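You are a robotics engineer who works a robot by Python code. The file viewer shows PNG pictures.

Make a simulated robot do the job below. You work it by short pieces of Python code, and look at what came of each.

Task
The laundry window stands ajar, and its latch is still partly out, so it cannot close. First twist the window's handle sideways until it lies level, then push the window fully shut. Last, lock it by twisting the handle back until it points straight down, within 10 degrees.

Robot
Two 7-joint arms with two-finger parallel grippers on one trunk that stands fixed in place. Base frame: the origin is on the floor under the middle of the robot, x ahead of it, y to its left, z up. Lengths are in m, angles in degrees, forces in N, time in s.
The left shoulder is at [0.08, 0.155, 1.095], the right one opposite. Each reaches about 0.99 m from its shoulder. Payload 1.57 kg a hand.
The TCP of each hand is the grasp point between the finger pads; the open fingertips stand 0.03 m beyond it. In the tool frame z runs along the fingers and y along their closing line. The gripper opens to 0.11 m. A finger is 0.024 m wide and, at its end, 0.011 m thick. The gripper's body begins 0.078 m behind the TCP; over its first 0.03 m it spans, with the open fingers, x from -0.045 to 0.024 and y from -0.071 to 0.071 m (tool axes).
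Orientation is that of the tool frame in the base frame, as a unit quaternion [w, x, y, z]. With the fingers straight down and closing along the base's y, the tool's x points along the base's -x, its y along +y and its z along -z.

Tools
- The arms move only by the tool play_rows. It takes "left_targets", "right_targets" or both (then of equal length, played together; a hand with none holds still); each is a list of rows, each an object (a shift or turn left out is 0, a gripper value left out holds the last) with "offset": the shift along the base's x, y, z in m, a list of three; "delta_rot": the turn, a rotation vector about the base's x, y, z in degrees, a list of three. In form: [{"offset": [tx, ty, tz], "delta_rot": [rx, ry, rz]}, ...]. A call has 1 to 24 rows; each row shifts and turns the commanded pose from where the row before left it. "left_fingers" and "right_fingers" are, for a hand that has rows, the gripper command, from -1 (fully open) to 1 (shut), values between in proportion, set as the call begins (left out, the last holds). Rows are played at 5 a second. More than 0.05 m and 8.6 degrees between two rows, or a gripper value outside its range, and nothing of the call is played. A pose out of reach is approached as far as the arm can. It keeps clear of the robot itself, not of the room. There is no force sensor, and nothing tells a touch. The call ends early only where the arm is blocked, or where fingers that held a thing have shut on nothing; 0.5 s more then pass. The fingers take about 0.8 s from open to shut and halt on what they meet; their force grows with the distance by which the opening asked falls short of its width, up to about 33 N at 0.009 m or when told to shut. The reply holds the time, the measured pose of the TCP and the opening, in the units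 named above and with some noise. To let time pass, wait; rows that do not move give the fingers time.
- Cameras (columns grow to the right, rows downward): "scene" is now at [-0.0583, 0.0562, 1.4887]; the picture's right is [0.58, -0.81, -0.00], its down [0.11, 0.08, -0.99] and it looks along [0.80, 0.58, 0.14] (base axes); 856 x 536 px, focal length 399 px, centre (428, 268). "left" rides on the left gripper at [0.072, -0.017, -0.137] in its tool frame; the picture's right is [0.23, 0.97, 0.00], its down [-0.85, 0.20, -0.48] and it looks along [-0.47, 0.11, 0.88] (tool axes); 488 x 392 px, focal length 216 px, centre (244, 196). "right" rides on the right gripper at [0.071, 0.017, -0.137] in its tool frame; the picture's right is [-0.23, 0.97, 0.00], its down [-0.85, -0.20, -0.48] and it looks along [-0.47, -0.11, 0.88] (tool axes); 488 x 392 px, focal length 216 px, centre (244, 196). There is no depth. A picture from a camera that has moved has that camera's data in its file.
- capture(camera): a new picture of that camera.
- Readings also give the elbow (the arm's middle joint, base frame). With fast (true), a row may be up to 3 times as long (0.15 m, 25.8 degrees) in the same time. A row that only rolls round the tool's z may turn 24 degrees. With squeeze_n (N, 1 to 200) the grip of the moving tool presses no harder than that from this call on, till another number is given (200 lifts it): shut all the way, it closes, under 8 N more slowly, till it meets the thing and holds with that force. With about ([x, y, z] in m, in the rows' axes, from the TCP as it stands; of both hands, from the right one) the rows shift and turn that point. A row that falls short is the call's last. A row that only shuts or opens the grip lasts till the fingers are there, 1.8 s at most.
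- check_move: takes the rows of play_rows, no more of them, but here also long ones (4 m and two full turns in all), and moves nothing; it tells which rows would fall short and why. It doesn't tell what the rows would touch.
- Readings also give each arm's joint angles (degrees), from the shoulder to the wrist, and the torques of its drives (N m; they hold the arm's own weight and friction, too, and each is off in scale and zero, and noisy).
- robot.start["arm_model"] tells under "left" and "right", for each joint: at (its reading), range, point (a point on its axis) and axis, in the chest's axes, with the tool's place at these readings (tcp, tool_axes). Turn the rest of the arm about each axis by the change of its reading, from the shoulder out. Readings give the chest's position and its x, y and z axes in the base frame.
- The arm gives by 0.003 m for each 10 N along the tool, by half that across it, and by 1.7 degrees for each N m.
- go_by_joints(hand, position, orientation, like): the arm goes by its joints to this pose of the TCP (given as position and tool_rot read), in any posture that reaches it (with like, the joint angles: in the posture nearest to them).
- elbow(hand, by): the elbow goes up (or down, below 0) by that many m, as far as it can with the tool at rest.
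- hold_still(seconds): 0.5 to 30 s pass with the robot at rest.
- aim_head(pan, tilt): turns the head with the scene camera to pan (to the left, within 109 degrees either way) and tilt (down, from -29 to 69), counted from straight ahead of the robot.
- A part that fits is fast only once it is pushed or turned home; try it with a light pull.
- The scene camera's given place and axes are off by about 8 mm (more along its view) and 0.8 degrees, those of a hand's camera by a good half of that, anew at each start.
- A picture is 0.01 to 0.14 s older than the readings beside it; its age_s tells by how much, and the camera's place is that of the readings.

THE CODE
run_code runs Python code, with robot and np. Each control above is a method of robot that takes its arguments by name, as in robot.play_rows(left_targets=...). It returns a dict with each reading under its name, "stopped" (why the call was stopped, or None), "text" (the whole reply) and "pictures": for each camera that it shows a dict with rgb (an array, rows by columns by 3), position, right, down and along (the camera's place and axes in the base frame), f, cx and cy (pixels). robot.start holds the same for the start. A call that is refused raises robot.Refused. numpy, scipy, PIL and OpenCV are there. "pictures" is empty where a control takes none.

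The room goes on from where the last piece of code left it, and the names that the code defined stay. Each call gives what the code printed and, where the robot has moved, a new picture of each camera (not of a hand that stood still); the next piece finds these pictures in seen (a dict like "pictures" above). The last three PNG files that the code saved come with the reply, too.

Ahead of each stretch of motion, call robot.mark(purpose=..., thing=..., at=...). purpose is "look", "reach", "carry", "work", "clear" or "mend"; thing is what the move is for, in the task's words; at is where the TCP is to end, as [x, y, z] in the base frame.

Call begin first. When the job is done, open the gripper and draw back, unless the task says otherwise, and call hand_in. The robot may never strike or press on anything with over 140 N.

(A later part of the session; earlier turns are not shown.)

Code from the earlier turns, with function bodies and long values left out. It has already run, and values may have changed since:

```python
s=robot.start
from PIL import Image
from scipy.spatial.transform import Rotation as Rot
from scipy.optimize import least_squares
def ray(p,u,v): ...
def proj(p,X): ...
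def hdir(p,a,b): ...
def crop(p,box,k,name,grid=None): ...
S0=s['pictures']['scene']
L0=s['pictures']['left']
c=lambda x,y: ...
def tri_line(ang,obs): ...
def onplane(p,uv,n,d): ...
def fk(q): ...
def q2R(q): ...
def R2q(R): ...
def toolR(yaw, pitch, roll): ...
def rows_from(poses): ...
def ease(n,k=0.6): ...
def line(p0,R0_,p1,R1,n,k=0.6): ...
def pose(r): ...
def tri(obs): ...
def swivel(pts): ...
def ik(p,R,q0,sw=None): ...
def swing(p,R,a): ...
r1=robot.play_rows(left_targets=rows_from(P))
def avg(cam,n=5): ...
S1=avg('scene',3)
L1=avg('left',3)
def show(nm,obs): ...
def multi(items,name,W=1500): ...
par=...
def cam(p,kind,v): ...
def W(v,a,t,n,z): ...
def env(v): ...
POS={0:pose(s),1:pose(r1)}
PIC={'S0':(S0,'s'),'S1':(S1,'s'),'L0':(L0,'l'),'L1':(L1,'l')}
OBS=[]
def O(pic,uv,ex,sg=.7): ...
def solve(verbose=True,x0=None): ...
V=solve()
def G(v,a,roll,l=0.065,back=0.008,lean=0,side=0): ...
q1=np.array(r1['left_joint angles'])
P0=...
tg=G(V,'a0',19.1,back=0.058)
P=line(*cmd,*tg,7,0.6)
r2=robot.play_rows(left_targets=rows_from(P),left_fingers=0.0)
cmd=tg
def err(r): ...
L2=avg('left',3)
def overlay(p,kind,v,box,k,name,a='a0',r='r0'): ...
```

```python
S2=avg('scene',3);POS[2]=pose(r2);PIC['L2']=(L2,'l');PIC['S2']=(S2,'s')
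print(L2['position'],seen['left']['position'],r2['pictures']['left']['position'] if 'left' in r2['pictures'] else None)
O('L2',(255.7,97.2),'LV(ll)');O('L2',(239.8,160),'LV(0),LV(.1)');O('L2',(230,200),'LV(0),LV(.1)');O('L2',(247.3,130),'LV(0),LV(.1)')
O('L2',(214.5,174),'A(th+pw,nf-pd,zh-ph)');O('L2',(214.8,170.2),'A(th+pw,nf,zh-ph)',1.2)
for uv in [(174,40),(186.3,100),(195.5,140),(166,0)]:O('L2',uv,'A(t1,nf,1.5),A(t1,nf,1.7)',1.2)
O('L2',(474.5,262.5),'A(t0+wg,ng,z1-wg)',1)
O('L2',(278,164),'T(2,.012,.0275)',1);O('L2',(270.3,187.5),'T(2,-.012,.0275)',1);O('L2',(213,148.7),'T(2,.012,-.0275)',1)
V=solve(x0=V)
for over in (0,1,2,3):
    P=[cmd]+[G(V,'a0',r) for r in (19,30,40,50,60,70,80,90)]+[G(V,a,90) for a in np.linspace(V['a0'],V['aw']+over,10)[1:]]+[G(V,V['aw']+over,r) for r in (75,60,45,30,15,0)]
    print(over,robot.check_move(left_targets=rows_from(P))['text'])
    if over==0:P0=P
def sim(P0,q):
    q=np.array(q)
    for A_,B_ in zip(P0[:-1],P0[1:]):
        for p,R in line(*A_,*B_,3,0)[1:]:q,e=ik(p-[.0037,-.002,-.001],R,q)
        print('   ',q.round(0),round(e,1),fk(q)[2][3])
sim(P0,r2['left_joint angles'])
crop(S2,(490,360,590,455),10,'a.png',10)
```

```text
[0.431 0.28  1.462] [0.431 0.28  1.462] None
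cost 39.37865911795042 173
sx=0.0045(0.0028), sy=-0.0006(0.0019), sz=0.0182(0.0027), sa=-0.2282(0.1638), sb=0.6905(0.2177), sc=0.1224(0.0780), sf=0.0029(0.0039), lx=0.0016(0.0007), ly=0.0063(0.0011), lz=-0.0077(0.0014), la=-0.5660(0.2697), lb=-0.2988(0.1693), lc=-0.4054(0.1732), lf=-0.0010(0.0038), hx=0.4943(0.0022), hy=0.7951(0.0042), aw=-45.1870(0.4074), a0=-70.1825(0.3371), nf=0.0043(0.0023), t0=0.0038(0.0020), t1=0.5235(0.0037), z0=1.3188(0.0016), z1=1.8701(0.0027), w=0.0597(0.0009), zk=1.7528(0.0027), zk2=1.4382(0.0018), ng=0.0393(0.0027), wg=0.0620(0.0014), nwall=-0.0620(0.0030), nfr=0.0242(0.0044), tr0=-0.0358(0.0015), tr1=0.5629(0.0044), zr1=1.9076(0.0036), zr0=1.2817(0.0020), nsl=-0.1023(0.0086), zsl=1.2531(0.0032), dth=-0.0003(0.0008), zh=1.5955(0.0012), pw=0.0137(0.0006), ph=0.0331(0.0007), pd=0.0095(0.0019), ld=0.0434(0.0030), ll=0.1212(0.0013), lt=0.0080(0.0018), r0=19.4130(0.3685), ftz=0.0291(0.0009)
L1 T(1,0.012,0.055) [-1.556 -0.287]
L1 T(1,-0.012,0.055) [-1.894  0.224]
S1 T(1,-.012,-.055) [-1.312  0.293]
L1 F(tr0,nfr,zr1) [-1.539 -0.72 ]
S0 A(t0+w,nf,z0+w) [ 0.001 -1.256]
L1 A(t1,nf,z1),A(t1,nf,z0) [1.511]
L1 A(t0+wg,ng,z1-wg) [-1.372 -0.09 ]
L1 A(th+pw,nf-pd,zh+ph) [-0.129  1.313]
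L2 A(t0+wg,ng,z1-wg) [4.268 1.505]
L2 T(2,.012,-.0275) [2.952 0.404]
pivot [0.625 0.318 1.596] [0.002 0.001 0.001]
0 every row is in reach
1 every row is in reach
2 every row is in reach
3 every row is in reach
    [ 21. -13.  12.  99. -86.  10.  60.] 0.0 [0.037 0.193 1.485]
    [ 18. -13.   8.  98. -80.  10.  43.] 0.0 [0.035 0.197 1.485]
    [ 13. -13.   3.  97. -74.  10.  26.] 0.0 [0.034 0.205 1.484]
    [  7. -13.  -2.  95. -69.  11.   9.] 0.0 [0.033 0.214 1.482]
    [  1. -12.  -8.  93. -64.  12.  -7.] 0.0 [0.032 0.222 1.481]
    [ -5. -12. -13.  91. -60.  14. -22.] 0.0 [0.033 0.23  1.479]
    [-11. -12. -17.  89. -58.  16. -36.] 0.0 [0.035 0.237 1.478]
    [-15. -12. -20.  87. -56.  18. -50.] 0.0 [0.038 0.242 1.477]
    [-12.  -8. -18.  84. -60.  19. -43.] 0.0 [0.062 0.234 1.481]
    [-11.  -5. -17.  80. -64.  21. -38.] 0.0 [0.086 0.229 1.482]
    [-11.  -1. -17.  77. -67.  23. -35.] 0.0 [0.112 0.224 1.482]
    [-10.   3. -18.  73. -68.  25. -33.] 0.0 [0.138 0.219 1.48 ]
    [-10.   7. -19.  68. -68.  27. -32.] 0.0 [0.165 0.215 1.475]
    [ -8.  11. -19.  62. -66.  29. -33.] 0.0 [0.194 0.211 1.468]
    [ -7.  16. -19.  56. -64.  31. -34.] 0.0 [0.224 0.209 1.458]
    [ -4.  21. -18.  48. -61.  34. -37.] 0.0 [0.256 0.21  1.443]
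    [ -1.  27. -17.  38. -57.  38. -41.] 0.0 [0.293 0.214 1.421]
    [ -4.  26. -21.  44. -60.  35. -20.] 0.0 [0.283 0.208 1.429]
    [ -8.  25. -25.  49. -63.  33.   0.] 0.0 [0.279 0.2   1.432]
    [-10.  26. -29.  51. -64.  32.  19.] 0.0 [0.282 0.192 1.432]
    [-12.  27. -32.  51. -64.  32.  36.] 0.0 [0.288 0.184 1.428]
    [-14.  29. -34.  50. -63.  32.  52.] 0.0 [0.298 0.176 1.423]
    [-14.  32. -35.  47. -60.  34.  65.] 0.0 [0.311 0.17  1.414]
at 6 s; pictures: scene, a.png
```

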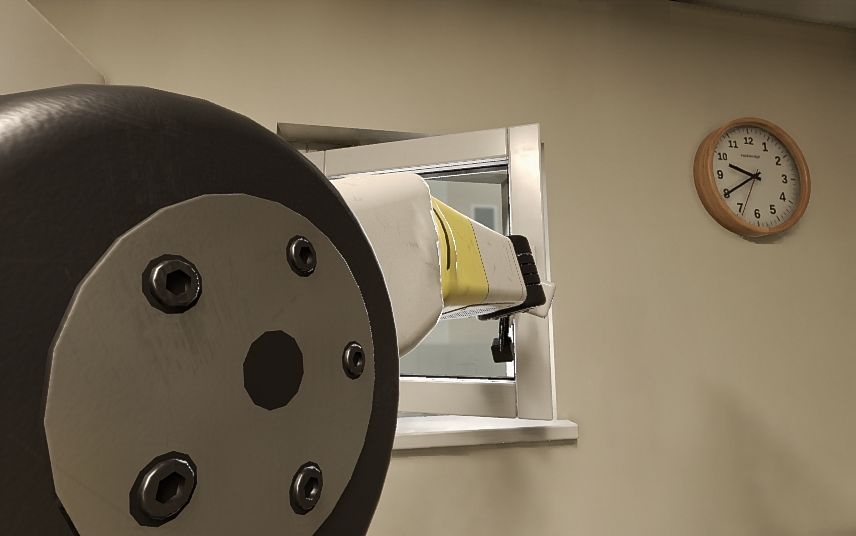

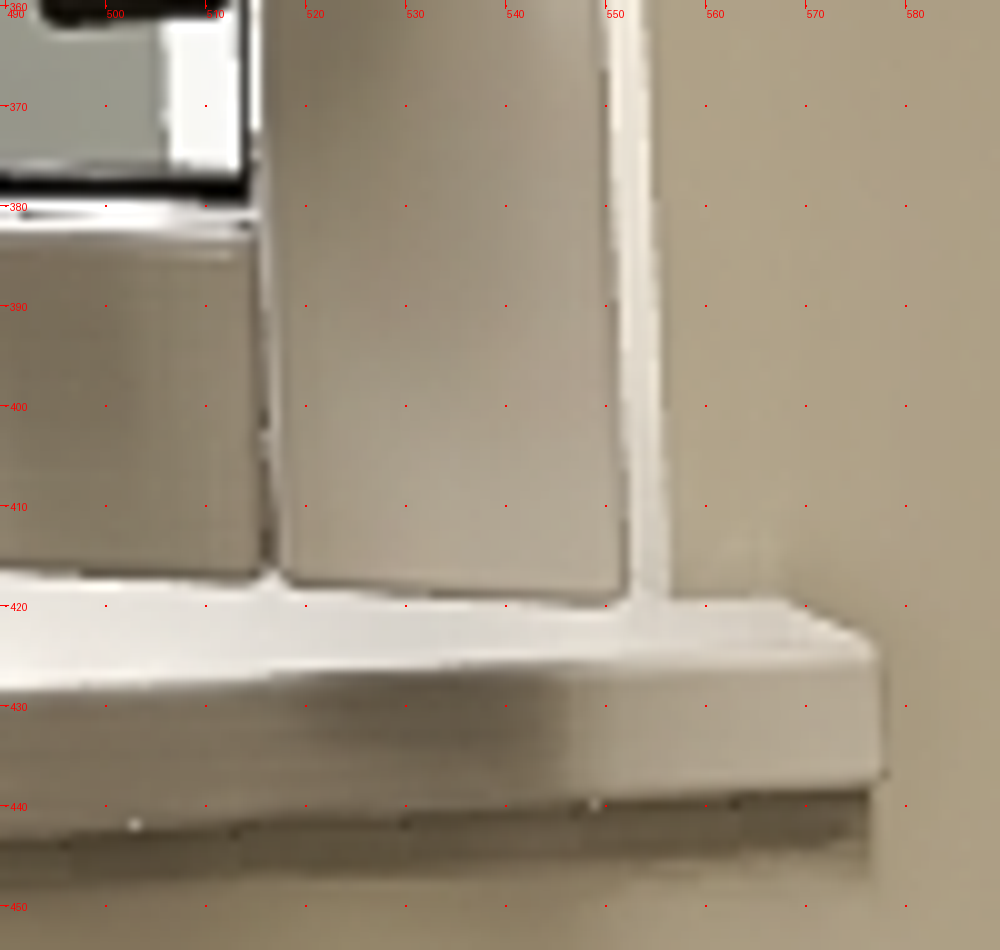

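```python
O('S2',(552.5,420.3),'A(t1,nf,z0)');O('S2',(516.5,418),'A(t1-w,nf,z0)');O('S2',(556.5,419.7),'F(tr1,nwall,zr0)')
par['sk']=(0,.02);par['lk']=(0,.03)
def proj(p,X):
    d=np.array(X)-p['position'];z=d@p['along'];x=(d@p['right'])/z;y=(d@p['down'])/z
    g=1+p.get('k',0)*min(x*x+y*y,2.5)
    return np.array([p['cx']+p['f']*x*g,p['cy']+p['f']*y*g])
_cam=cam
def cam(p,kind,v):
    c_=_cam(p,kind,v);c_['k']=v.get(kind+'k',0);return c_
V2=solve(x0=V)
for v in (V,V2):print(G(v,'a0',v['r0'])[0],G(v,'aw',90)[0],G(v,'aw',0)[0])
crop(L2,(398,200,488,310),9,'a.png',10)
```

```text
cost 35.97864886021425 181
sx=0.0030(0.0028), sy=-0.0011(0.0019), sz=0.0137(0.0048), sa=-0.2165(0.1542), sb=0.7339(0.2086), sc=0.1255(0.0629), sf=0.0021(0.0039), lx=0.0027(0.0009), ly=0.0059(0.0010), lz=-0.0055(0.0016), la=-0.5324(0.2545), lb=-0.6292(0.2122), lc=-0.3799(0.1626), lf=-0.0001(0.0038), hx=0.4938(0.0020), hy=0.7982(0.0045), aw=-45.4062(0.3866), a0=-70.0577(0.2884), nf=0.0059(0.0024), t0=0.0030(0.0020), t1=0.5272(0.0041), z0=1.3178(0.0014), z1=1.8736(0.0032), w=0.0605(0.0009), zk=1.7539(0.0029), zk2=1.4380(0.0018), ng=0.0423(0.0027), wg=0.0616(0.0012), nwall=-0.0644(0.0032), nfr=0.0219(0.0045), tr0=-0.0350(0.0016), tr1=0.5650(0.0044), zr1=1.9085(0.0036), zr0=1.2814(0.0018), nsl=-0.0966(0.0087), zsl=1.2503(0.0034), dth=-0.0000(0.0007), zh=1.5967(0.0013), pw=0.0139(0.0006), ph=0.0333(0.0007), pd=0.0099(0.0019), ld=0.0451(0.0030), ll=0.1221(0.0014), lt=0.0077(0.0018), r0=19.5004(0.3688), ftz=0.0299(0.0009), sk=0.0097(0.0111), lk=-0.0158(0.0052)
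L1 T(1,-0.012,0.055) [-1.449  0.363]
S1 T(1,-.012,-.055) [-1.763  0.01 ]
L1 F(tr0,nfr,zr1) [-1.432 -0.403]
S0 A(t0+w,nf,z0+w) [ 0.192 -1.575]
L1 A(t1,nf,z1),A(t1,nf,z0) [1.338]
L2 A(t0+wg,ng,z1-wg) [2.532 1.004]
L2 T(2,.012,-.0275) [2.609 0.281]
pivot [0.626 0.318 1.597] [0.002 0.001 0.001]
[0.61  0.335 1.534] [0.763 0.458 1.596] [0.809 0.412 1.531]
[0.612 0.335 1.535] [0.763 0.458 1.597] [0.809 0.411 1.532]
at 6 s; pictures: a.png
```

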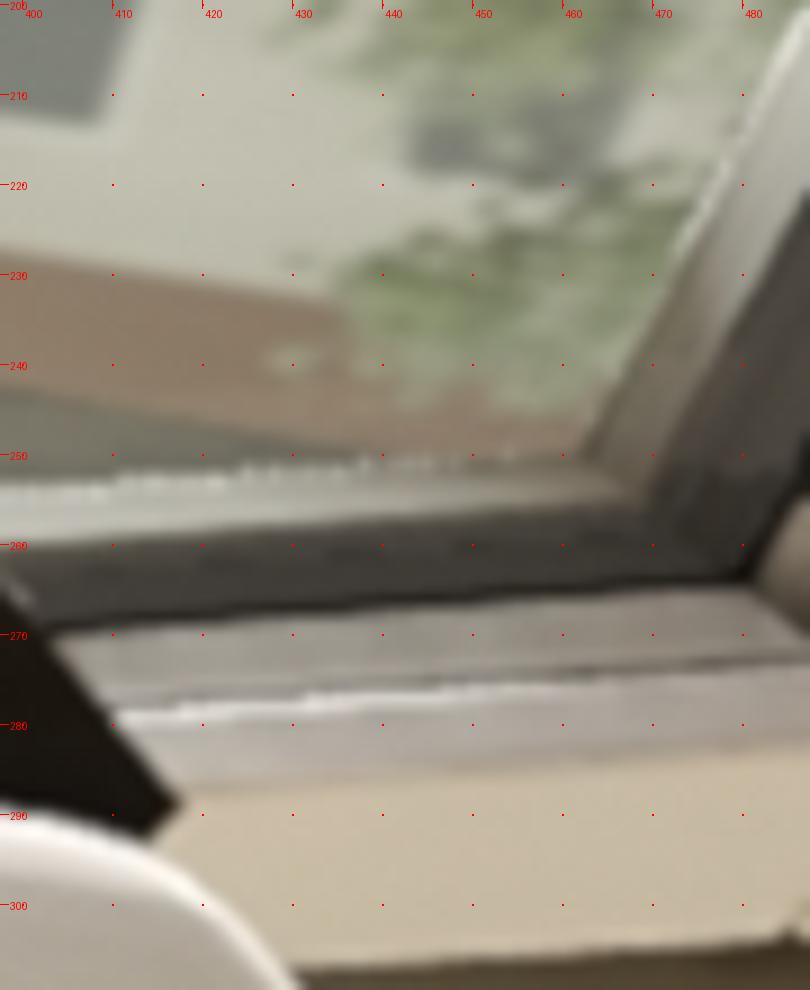

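```python
OBS[:]=[o for o in OBS if not(o[0]=='L2' and o[2]=='A(t0+wg,ng,z1-wg)')]
O('L2',(481,264.3),'A(t0+wg,ng,z1-wg)');O('L2',(485,303.8),'A(t0+w,nf,z1)');O('L2',(435,306.7),'A(t0,nf,z1),A(.2,nf,z1)');O('L2',(420,288),'A(t0,nf,z1-w),A(.2,nf,z1-w)',1.2)
V=solve(x0=V)
print(G(V,'a0',V['r0'])[0],G(V,'aw',90)[0],G(V,'aw',0)[0])
tg=G(V,'a0',V['r0'],side=-0.002)
robot.mark(purpose='reach',thing="window's handle",at=tg[0].tolist())
r3=robot.play_rows(left_targets=rows_from(line(*cmd,*tg,5,0.6)));print(r3['text']);cmd=tg;err(r3)
L3=avg('left',3)
overlay(L3,'l',V,(170,40,320,225),6,'a.png')
```

```text
cost 31.85024249653898 185
sx=0.0061(0.0027), sy=-0.0000(0.0019), sz=0.0157(0.0048), sa=-0.1548(0.1527), sb=0.5162(0.2018), sc=0.1693(0.0621), sf=0.0036(0.0041), lx=0.0013(0.0007), ly=0.0056(0.0010), lz=-0.0056(0.0015), la=-0.6772(0.2450), lb=-0.2521(0.1747), lc=-0.2656(0.1471), lf=-0.0019(0.0038), hx=0.4926(0.0020), hy=0.7954(0.0045), aw=-45.0687(0.3727), a0=-69.7867(0.2784), nf=0.0026(0.0020), t0=0.0042(0.0019), t1=0.5240(0.0040), z0=1.3194(0.0013), z1=1.8706(0.0030), w=0.0600(0.0008), zk=1.7538(0.0029), zk2=1.4386(0.0018), ng=0.0363(0.0023), wg=0.0622(0.0012), nwall=-0.0621(0.0030), nfr=0.0241(0.0044), tr0=-0.0358(0.0016), tr1=0.5634(0.0043), zr1=1.9086(0.0036), zr0=1.2818(0.0018), nsl=-0.0994(0.0083), zsl=1.2524(0.0033), dth=-0.0001(0.0007), zh=1.5958(0.0013), pw=0.0137(0.0006), ph=0.0332(0.0007), pd=0.0096(0.0018), ld=0.0437(0.0029), ll=0.1210(0.0014), lt=0.0078(0.0018), r0=19.4256(0.3684), ftz=0.0295(0.0009), sk=0.0043(0.0108), lk=-0.0035(0.0041)
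L1 T(1,-0.012,0.055) [-1.411  0.253]
S1 T(1,-.012,-.055) [-1.451  0.061]
L1 F(tr0,nfr,zr1) [-1.41  -0.791]
L1 A(t0+w,nf,z1-w) [ 1.263 -0.133]
S0 A(t0+w,nf,z0+w) [ 0.053 -1.485]
L1 A(t1,nf,z1),A(t1,nf,z0) [1.493]
L1 A(th+pw,nf-pd,zh+ph) [-0.065  1.297]
L2 T(2,.012,-.0275) [2.711 0.293]
L2 A(t0,nf,z1-w),A(.2,nf,z1-w) [-1.306]
pivot [0.625 0.318 1.596] [0.002 0.001 0.001]
[0.61  0.335 1.534] [0.761 0.457 1.596] [0.807 0.411 1.531]
time_s: 7.9
left_position: [0.6084, 0.336, 1.5336]
left_tool_rot: [0.666, -0.004, 0.706, 0.241]
left_opening: 0.055
left_joint angles: [22.3, -13.0, 13.4, 99.4, -88.6, 10.9, 63.1]
left_joint torques: [-0.94, -8.23, 1.04, -9.2, -0.35, -0.31, -0.01]
left_elbow: [0.0357, 0.1908, 1.484]
right_position: [0.4946, -0.1548, 1.3402]
right_tool_rot: [-0.001, 0.0, 1.0, 0.0]
right_opening: 0.1101
right_joint angles: [-12.4, 6.5, -1.9, 73.6, -9.0, 101.5, 8.8]
right_joint torques: [-3.27, -11.43, 1.09, -8.3, -0.08, 0.21, -0.04]
right_elbow: [0.163, -0.2002, 1.4765]
left joints allow a turn about the tool's z of: [240.0, -270.0]
chest position: [0.0825, 0.0007, 1.0933]
chest axes: [[1.0, 0.0, -0.0022], [0.0, 1.0, -0.0002], [0.0022, 0.0002, 1.0]]
head pan, tilt: [35.8, -8.0]
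err tool axes mm [ 1.2    2.826 -0.998] deg [-0.065 -0.17   0.143]
at 8 s; pictures: scene, left, a.png
```

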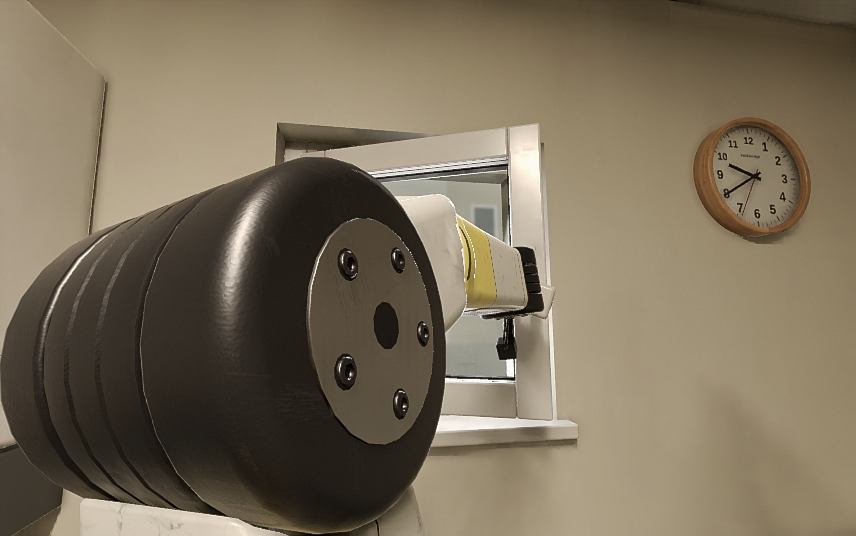

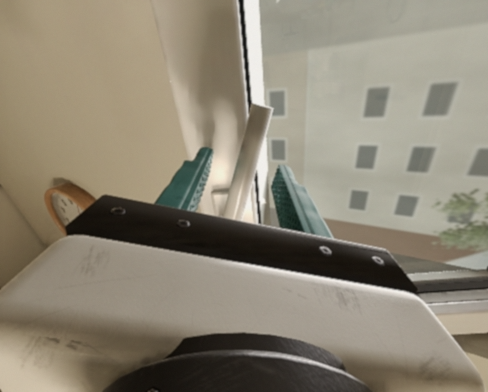

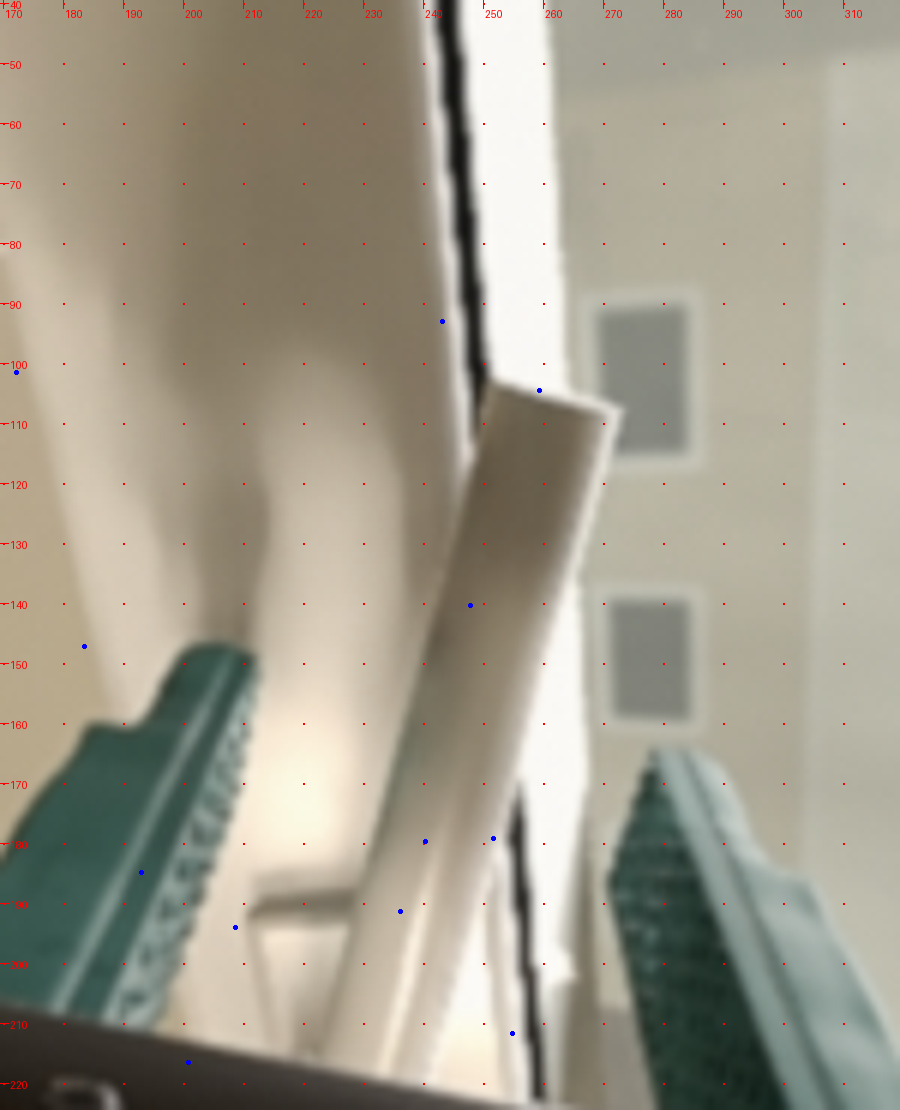

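```python
tg=G(V,'a0',V['r0'],side=-0.001)
r4=robot.play_rows(left_targets=[{'offset':[0,0,0]}],left_fingers=1.0);print(r4['text']);err(r4)
L4=avg('left',3)
overlay(L4,'l',V,(170,40,320,225),6,'a.png')
P=[cmd]+[G(V,'a0',r) for r in (30,40,50,60,70,80,90)]+[G(V,a,90) for a in np.linspace(V['a0'],V['aw']+1,10)[1:]]+[G(V,V['aw']+1,r) for r in (75,60,45,30,15,0)]
print(robot.check_move(left_targets=rows_from(P))['text'])
```

```text
time_s: 9.0
left_position: [0.6087, 0.3357, 1.5339]
left_tool_rot: [0.665, -0.004, 0.707, 0.242]
left_opening: 0.0168
left_joint angles: [22.1, -12.9, 13.3, 99.2, -87.5, 11.1, 61.6]
left_joint torques: [-0.71, -7.78, 0.52, -9.84, -0.42, -0.29, 0.22]
left_elbow: [0.0357, 0.1908, 1.484]
right_position: [0.4948, -0.1549, 1.3401]
right_tool_rot: [-0.001, 0.0, 1.0, 0.0]
right_opening: 0.1101
right_joint angles: [-12.4, 6.5, -1.9, 73.5, -9.0, 101.5, 8.8]
right_joint torques: [-3.5, -11.28, 1.05, -8.15, -0.15, 0.15, -0.03]
right_elbow: [0.163, -0.2002, 1.4765]
left joints allow a turn about the tool's z of: [240.0, -270.0]
chest position: [0.0825, 0.0006, 1.0933]
chest axes: [[1.0, 0.0, -0.0022], [0.0, 1.0, -0.0001], [0.0022, 0.0001, 1.0]]
head pan, tilt: [35.8, -8.0]
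err tool axes mm [ 0.788  2.562 -0.82 ] deg [-0.119 -0.014  0.247]
every row is in reach
at 9 s; pictures: scene, left, a.png
```

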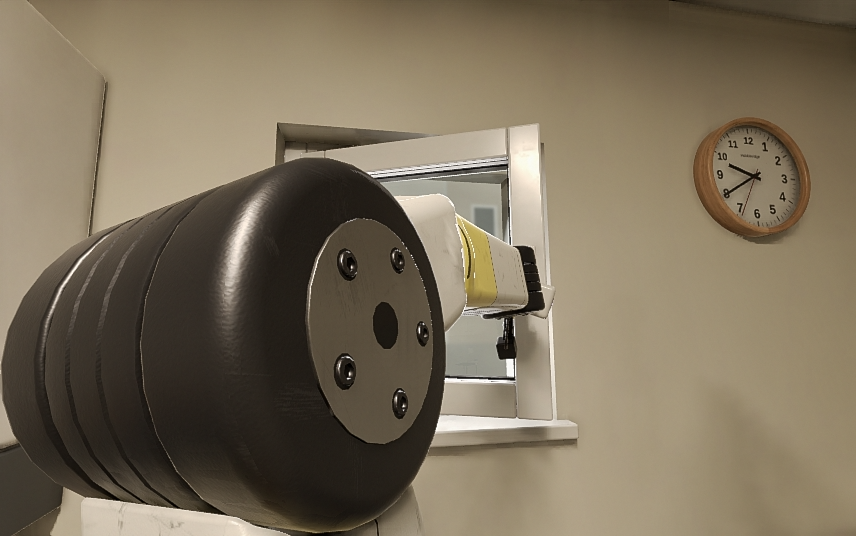

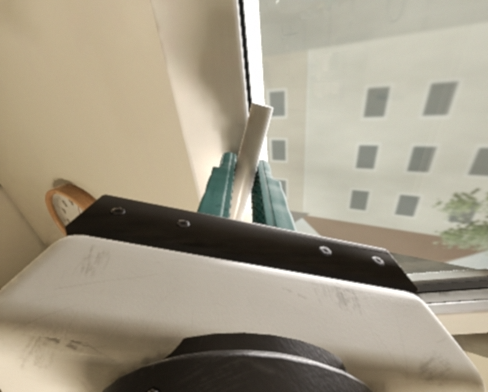

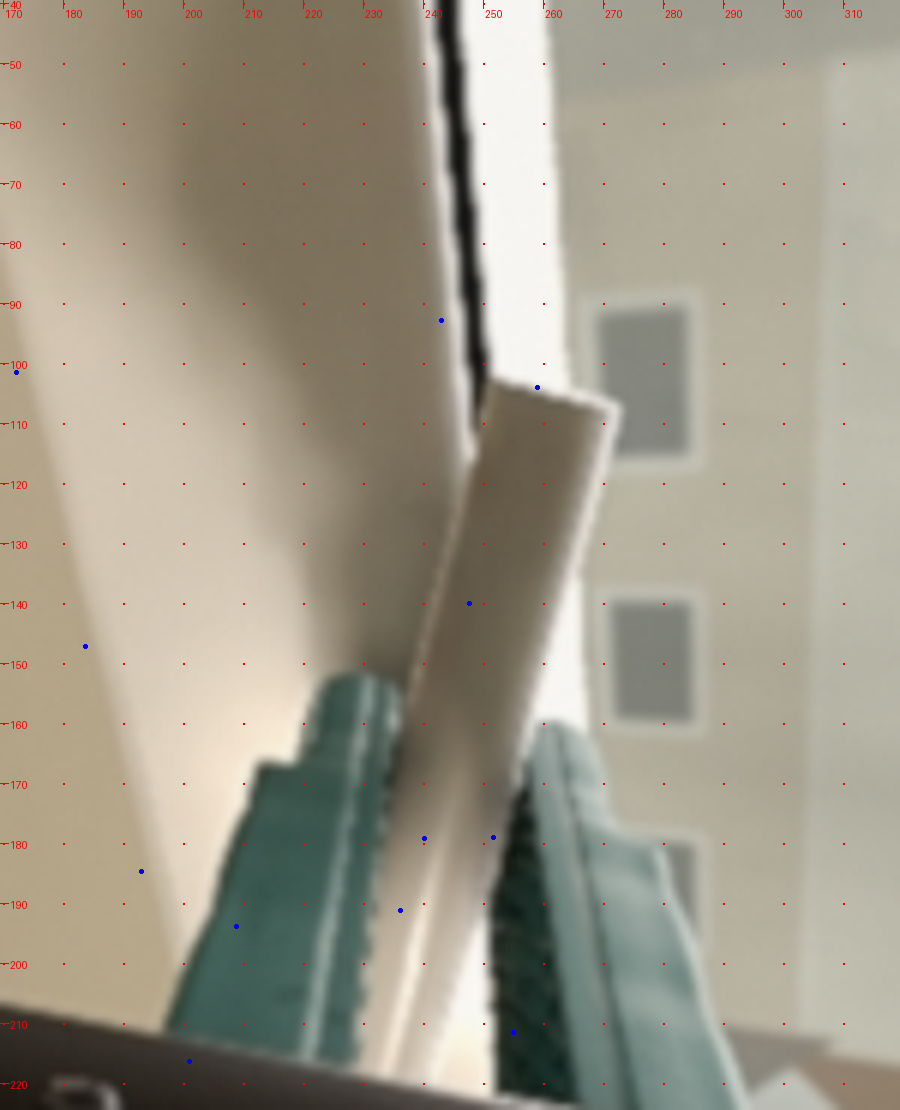

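```python
def ang(r):
    p,R=pose(r);z=R[:,2];yaw=np.degrees(np.arctan2(z[1],z[0]));pit=np.degrees(np.arcsin(z[2]));B=toolR(yaw,pit,0)
    return np.array([yaw,pit,np.degrees(np.arctan2(R[:,0]@B[:,1],R[:,0]@B[:,0]))])
ra=ang(r4)[2];print(ang(r4))
LG=0.0655
P=[G(V,'a0',ra+(89.8-ra)*t,l=LG) for t in ease(13,0.6)]
robot.mark(purpose='work',thing="window's handle",at=P[-1][0].tolist())
r5=robot.play_rows(left_targets=rows_from(P));print(r5['text']);cmd=P[-1];err(r5);print(ang(r5))
L5=avg('left',3);S5=avg('scene',3)
V['r1']=90
overlay(L5,'l',V,(0,0,488,300),3,'a.png',r='r1')
overlay(S5,'s',V,(400,110,600,450),3,'b.png',r='r1')
```

```text
[20.321  0.053 19.673]
time_s: 12.0
left_position: [0.5953, 0.3758, 1.5909]
left_tool_rot: [0.408, 0.402, 0.589, 0.571]
left_opening: 0.0172
left_joint angles: [-11.7, -12.0, -16.7, 86.8, -54.1, 18.8, -49.0]
left_joint torques: [0.11, -11.36, 2.67, -16.27, -1.8, -3.13, -0.57]
left_elbow: [0.0371, 0.2368, 1.4768]
right_position: [0.4952, -0.1548, 1.3404]
right_tool_rot: [-0.001, 0.0, 1.0, 0.0]
right_opening: 0.1101
right_joint angles: [-12.4, 6.5, -1.9, 73.5, -9.0, 101.5, 8.8]
right_joint torques: [-3.36, -11.72, 1.19, -8.04, -0.14, 0.13, -0.05]
right_elbow: [0.163, -0.2002, 1.4765]
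left joints allow a turn about the tool's z of: [130.0, -320.0]
chest position: [0.0835, 0.0004, 1.0946]
chest axes: [[1.0, 0.0, -0.0028], [0.0, 1.0, -0.0004], [0.0028, 0.0004, 1.0]]
head pan, tilt: [35.8, -8.0]
err tool axes mm [-0.813 -4.631  0.46 ] deg [ 0.918 -0.063 -1.033]
[20.139 -0.917 88.767]
at 12 s; pictures: scene, left, a.png, b.png
```

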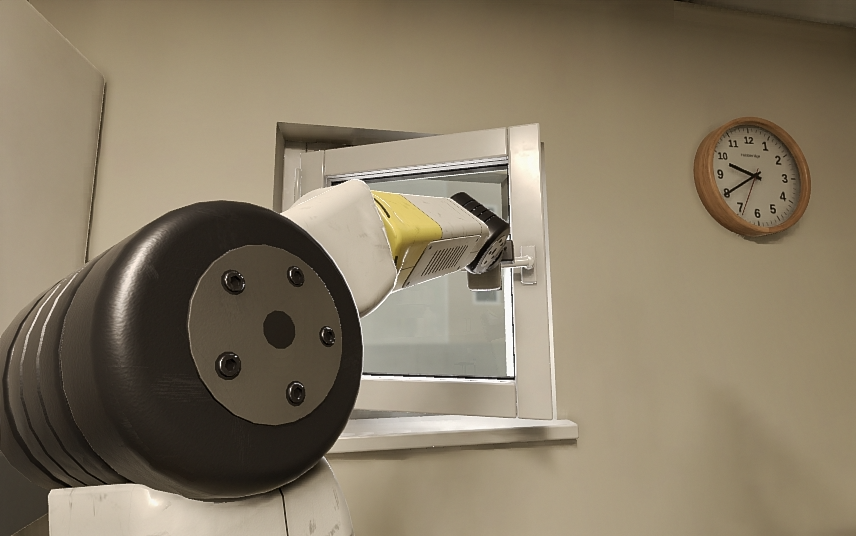

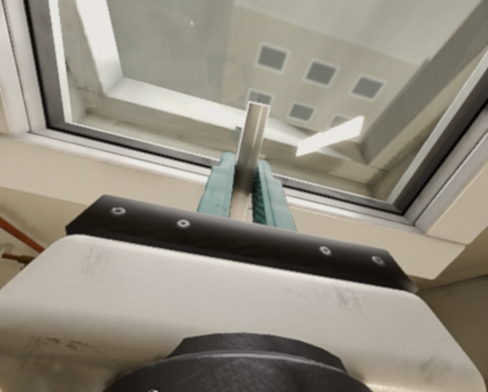

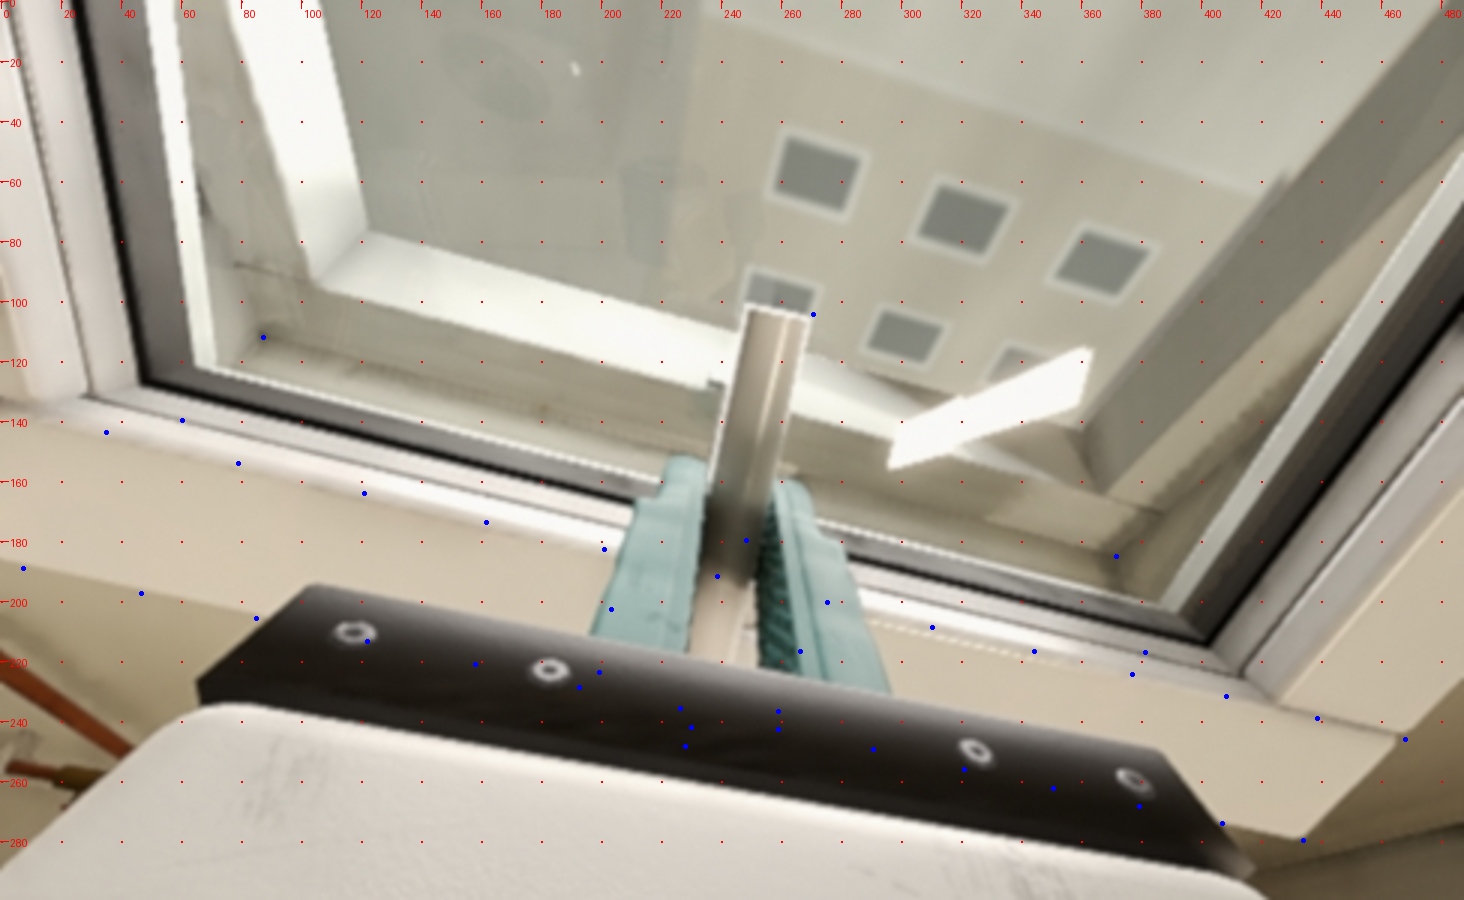

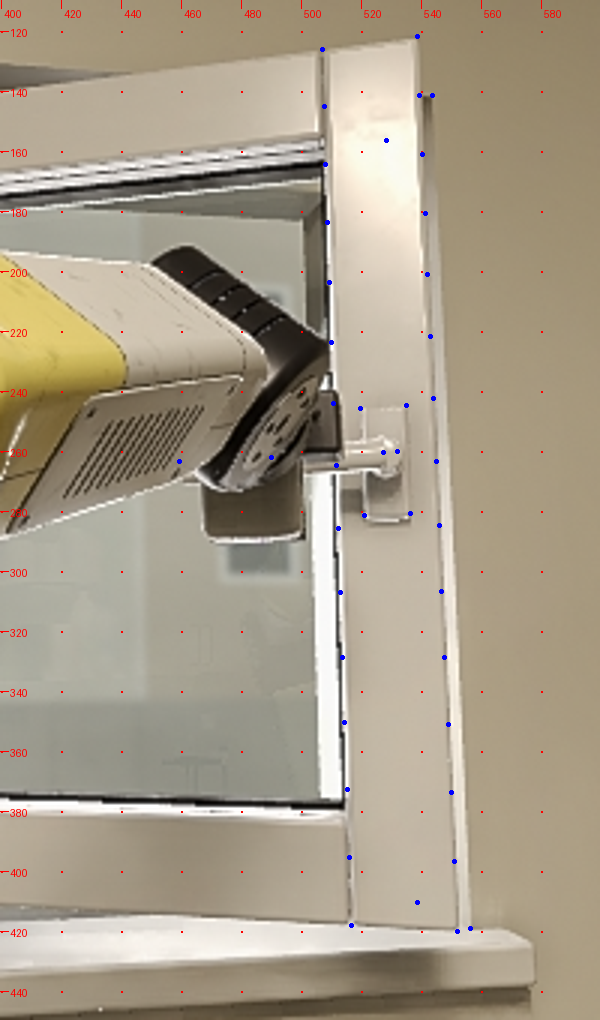

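```python
multi([(L5,(235,90,285,130),10),(L5,(390,200,488,290),8),(L5,(15,70,130,150),7),(S5,(495,240,545,290),10)],'a.png')
def wrench(r,ref=None):
    q=np.array(r['left_joint angles']);p,R,_=fk(q);J=[]
    for i in range(7):
        d=q.copy();d[i]+=.01;p2,R2,_=fk(d)
        J.append(np.r_[p2-p,Rot.from_matrix(R2@R.T).as_rotvec()]/np.radians(.01))
    return np.array(J)
def gravA(q):
    def U(q):
        p,R,pts=fk(q);return np.array([pts[3][2],pts[5][2],p[2],R[2,0]*.1])*9.81
    q=np.array(q,float);return np.array([(U(q+np.eye(7)[i]*.01)-U(q))/np.radians(.01) for i in range(7)])
free=[s,r1,r2,r3]
A=np.vstack([gravA(r['left_joint angles']) for r in free]);b=np.concatenate([r['left_joint torques'] for r in free])
mg=np.linalg.lstsq(A,b,rcond=None)[0];print(mg,(A@mg-b).reshape(-1,7))
def force(r):
    t=np.array(r['left_joint torques'])-gravA(r['left_joint angles'])@mg;J=wrench(r)
    w_=1/np.array([1,1,1,.8,.3,.3,.15]);pr=1/np.array([40,40,40,1.5,1.5,1.5])
    F=np.linalg.lstsq(np.vstack([J*w_[:,None],np.diag(pr)]),np.r_[t*w_,np.zeros(6)],rcond=None)[0];R=pose(r)[1]
    print('force by hand, tool axes',(R.T@F[:3]).round(1),'moment',(R.T@F[3:]).round(2))
for r in free+[r4,r5]:force(r)
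```

```text
[ 2.942  1.897  0.54  -0.036] [[-0.315  0.141  0.389 -0.087 -0.005  0.055  0.04 ]
 [-0.482 -0.154  0.547 -0.003  0.005  0.135  0.081]
 [-0.436  0.418  0.138 -0.011  0.127  0.171  0.052]
 [-0.18   0.4    0.234 -0.296  0.12   0.138  0.022]]
force by hand, tool axes [0.3 0.9 0.6] moment [ 0.22 -0.11  0.04]
force by hand, tool axes [0.5 1.2 1.1] moment [0.34 0.03 0.08]
force by hand, tool axes [ 0.8  0.9 -0.7] moment [ 0.25 -0.37  0.06]
force by hand, tool axes [ 1.3  0.6 -1.5] moment [ 0.24 -0.37  0.04]
force by hand, tool axes [0.8 1.2 1.5] moment [ 0.06 -0.75 -0.15]
force by hand, tool axes [ 3.  12.7  1.7] moment [-0.44  0.09  0.61]
at 12 s; pictures: a.png
```

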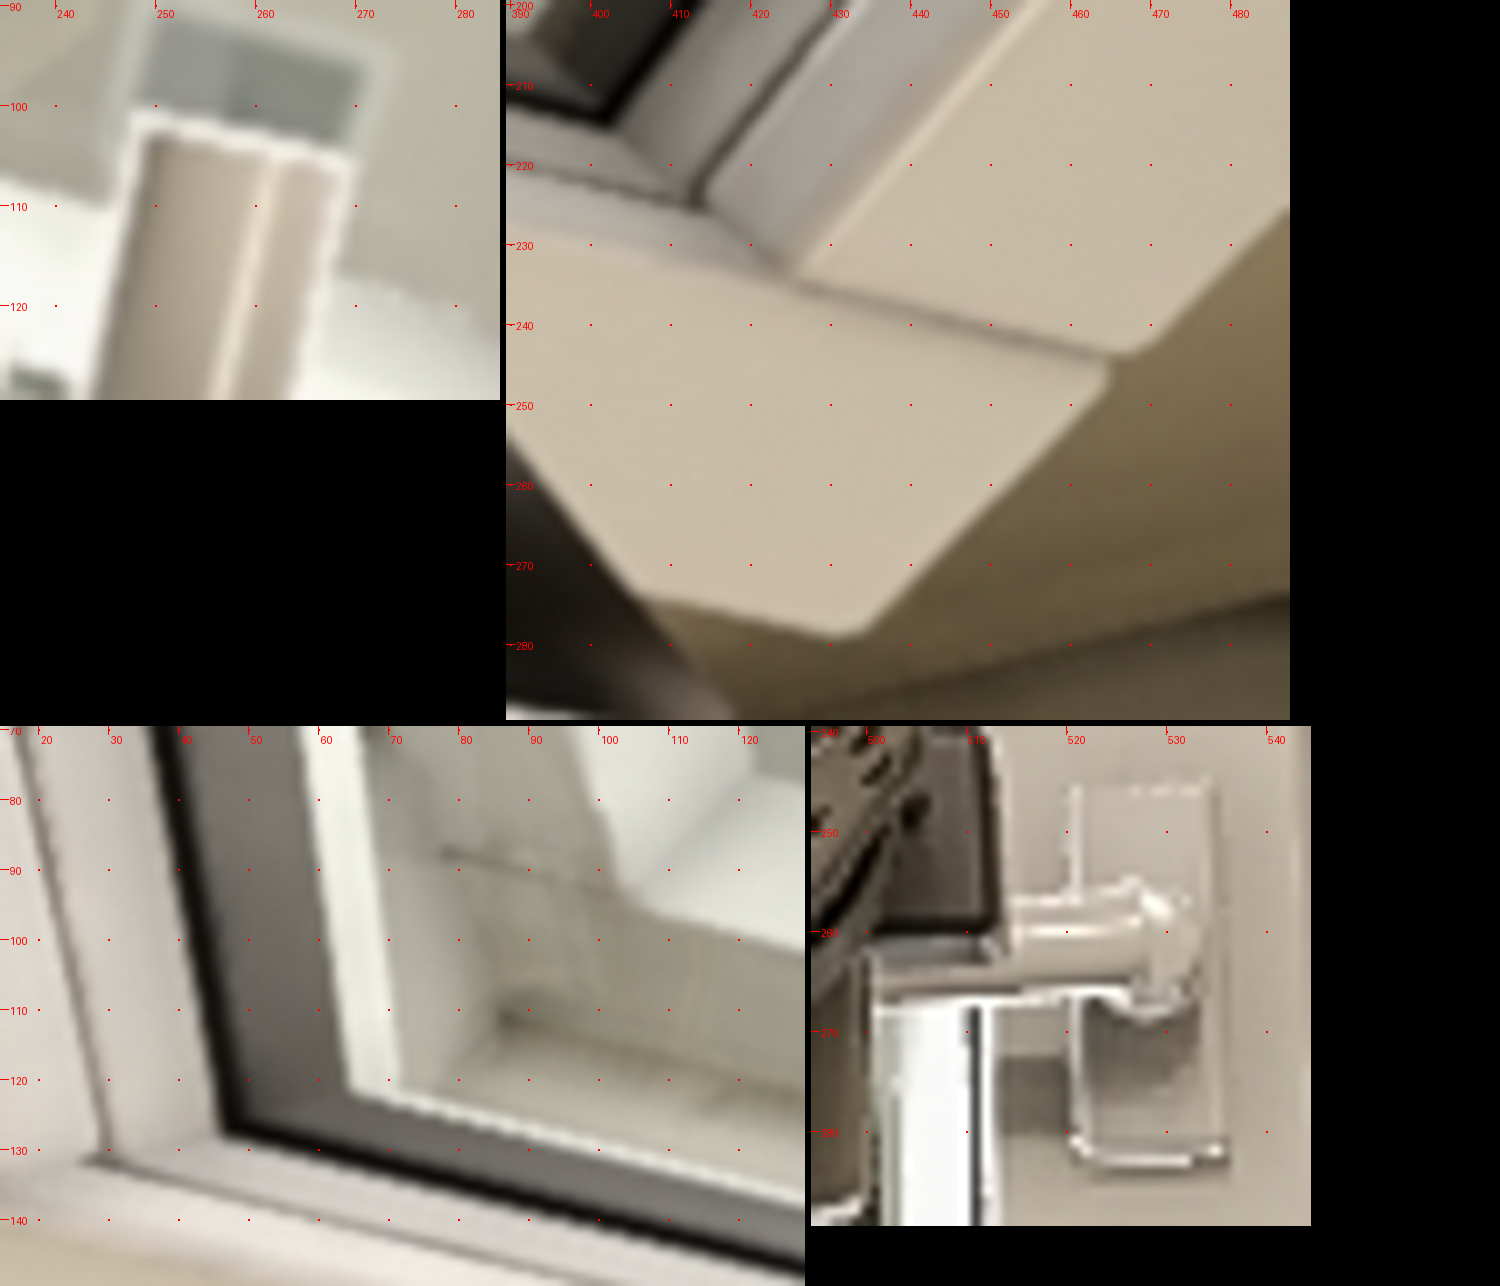

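```python
PIC['L5']=(L5,'l');PIC['L3']=(L3,'l');par['r1']=(86,10);par['a1']=(-69.8,1)
O('L3',(262,105.2),'LV(ll)',1);O('L3',(242.5,180),'LV(0),LV(.1)',1);O('L3',(210.5,193.5),'A(th+pw,nf-pd,zh-ph)',1)
O('L5',(258.8,102.8),"LV(ll,'r1','a1')",1);O('L5',(402.3,215.2),"A(t1-wg,ng,z1-wg,'a1')",1);O('L5',(46,128.3),"A(t1-wg,ng,z0+wg,'a1')",1)
O('L5',(425,235),"A(t1-w,nf,z1-w,'a1')",1.2);O('L5',(468,244.7),"A(t1-w,nf,z1,'a1')",1);O('L5',(433,279.7),"A(t1,nf,z1,'a1')",1)
O('L5',(86,111.5),'F(tr1,nfr,zr0)',1);O('L5',(370,184.5),'F(tr1,nfr,zr1)',1.5)
O('L5',(3,186),"A(t1,nf,1.4,'a1'),A(t1,nf,1.7,'a1')",1.5)
V=solve(x0=V)
print(G(V,'a1',90)[0],G(V,'aw',90)[0],G(V,'aw',0)[0],V['aw']-V['a1'])
```

```text
cost 40.37413775359626 209
sx=0.0066(0.0024), sy=0.0000(0.0018), sz=0.0156(0.0042), sa=-0.1534(0.1332), sb=0.4519(0.1785), sc=0.1807(0.0600), sf=0.0039(0.0041), lx=0.0006(0.0006), ly=0.0055(0.0008), lz=-0.0056(0.0014), la=-0.6931(0.1865), lb=-0.0954(0.1119), lc=-0.2378(0.0941), lf=-0.0012(0.0036), hx=0.4921(0.0017), hy=0.7956(0.0034), aw=-44.9969(0.2524), a0=-69.7559(0.2506), nf=0.0025(0.0019), t0=0.0040(0.0018), t1=0.5240(0.0030), z0=1.3195(0.0011), z1=1.8706(0.0015), w=0.0601(0.0006), zk=1.7537(0.0019), zk2=1.4385(0.0017), ng=0.0369(0.0021), wg=0.0623(0.0008), nwall=-0.0622(0.0029), nfr=0.0238(0.0035), tr0=-0.0357(0.0015), tr1=0.5634(0.0031), zr1=1.9083(0.0022), zr0=1.2817(0.0017), nsl=-0.0987(0.0076), zsl=1.2521(0.0032), dth=0.0000(0.0007), zh=1.5953(0.0007), pw=0.0134(0.0006), ph=0.0331(0.0006), pd=0.0096(0.0017), ld=0.0435(0.0027), ll=0.1204(0.0010), lt=0.0081(0.0018), r0=19.5776(0.3346), ftz=0.0296(0.0009), sk=0.0029(0.0098), lk=-0.0020(0.0038), r1=86.3983(0.5166), a1=-69.6311(0.1720)
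L1 T(1,-0.012,0.055) [-1.304  0.28 ]
S1 T(1,-.012,-.055) [-1.329  0.003]
L1 F(tr0,nfr,zr1) [-1.475 -0.772]
S0 A(t0+w,nf,z0+w) [ 0.011 -1.64 ]
L1 A(t1,nf,z1),A(t1,nf,z0) [1.504]
L2 T(2,.012,.0275) [ 1.272 -0.426]
L2 T(2,.012,-.0275) [2.872 0.341]
L2 A(t0,nf,z1-w),A(.2,nf,z1-w) [-1.234]
L3 LV(ll) [-1.682 -0.161]
L3 LV(0),LV(.1) [1.494]
L3 A(th+pw,nf-pd,zh-ph) [-1.306  0.39 ]
L5 A(t1-w,nf,z1-w,'a1') [-2.357 -0.514]
L5 F(tr1,nfr,zr1) [1.338 0.159]
L5 A(t1,nf,1.4,'a1'),A(t1,nf,1.7,'a1') [-1.616]
pivot [0.625 0.318 1.595] [0.002 0.001 0.001]
[0.595 0.376 1.595] [0.761 0.458 1.595] [0.807 0.412 1.53 ] 24.634229272075572
at 12 s; pictures: none, as the robot has not moved
```

```python
P=[G(V,'a1',r,l=LG) for r in (89.8,91.8,93.2)]
robot.mark(purpose='work',thing="window's handle",at=G(V,'a1',90)[0].tolist())
r6=robot.play_rows(left_targets=rows_from(P));print(r6['text']);cmd=P[-1];err(r6);print(ang(r6));force(r6)
L6=avg('left',3);S6=avg('scene',3)
V['r2']=90
overlay(L6,'l',V,(150,60,488,290),4,'a.png',a='a1',r='r2')
overlay(S6,'s',V,(485,235,555,295),12,'b.png',a='a1',r='r2')
n=16;tt=ease(n,0.8)
PP=[G(V,V['a1']+(V['aw']-V['a1'])*t,93.2-2.2*min(1,i/4),l=LG) for i,t in enumerate(tt)]
print(robot.check_move(left_targets=rows_from(PP+[G(V,V['aw']+1.5,r) for r in (90,75,60,45,30,15,0,-5)]))['text'])
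```

```text
time_s: 12.8
left_position: [0.5956, 0.3751, 1.5947]
left_tool_rot: [0.392, 0.414, 0.578, 0.583]
left_opening: 0.0169
left_joint angles: [-12.3, -11.8, -17.0, 86.1, -54.4, 19.4, -51.7]
left_joint torques: [-0.3, -14.43, 3.42, -20.52, -2.33, -4.26, -0.95]
left_elbow: [0.0377, 0.2377, 1.4791]
right_position: [0.4955, -0.1546, 1.3403]
right_tool_rot: [-0.001, 0.0, 1.0, 0.0]
right_opening: 0.1101
right_joint angles: [-12.4, 6.5, -1.9, 73.5, -9.0, 101.5, 8.8]
right_joint torques: [-3.43, -12.0, 1.14, -7.89, -0.1, 0.17, -0.03]
right_elbow: [0.163, -0.2002, 1.4765]
left joints allow a turn about the tool's z of: [130.0, -320.0]
chest position: [0.0839, 0.0006, 1.0946]
chest axes: [[1.0, 0.0, -0.0031], [0.0, 1.0, -0.0005], [0.0031, 0.0005, 1.0]]
head pan, tilt: [35.8, -8.0]
err tool axes mm [-1.838 -4.2   -0.306] deg [ 0.688  0.073 -1.504]
[20.471 -0.684 91.696]
force by hand, tool axes [ 4.7 21.3  2.3] moment [ 0.23 -0.17  0.96]
every row is in reach
at 13 s; pictures: scene, left, a.png, b.png
```

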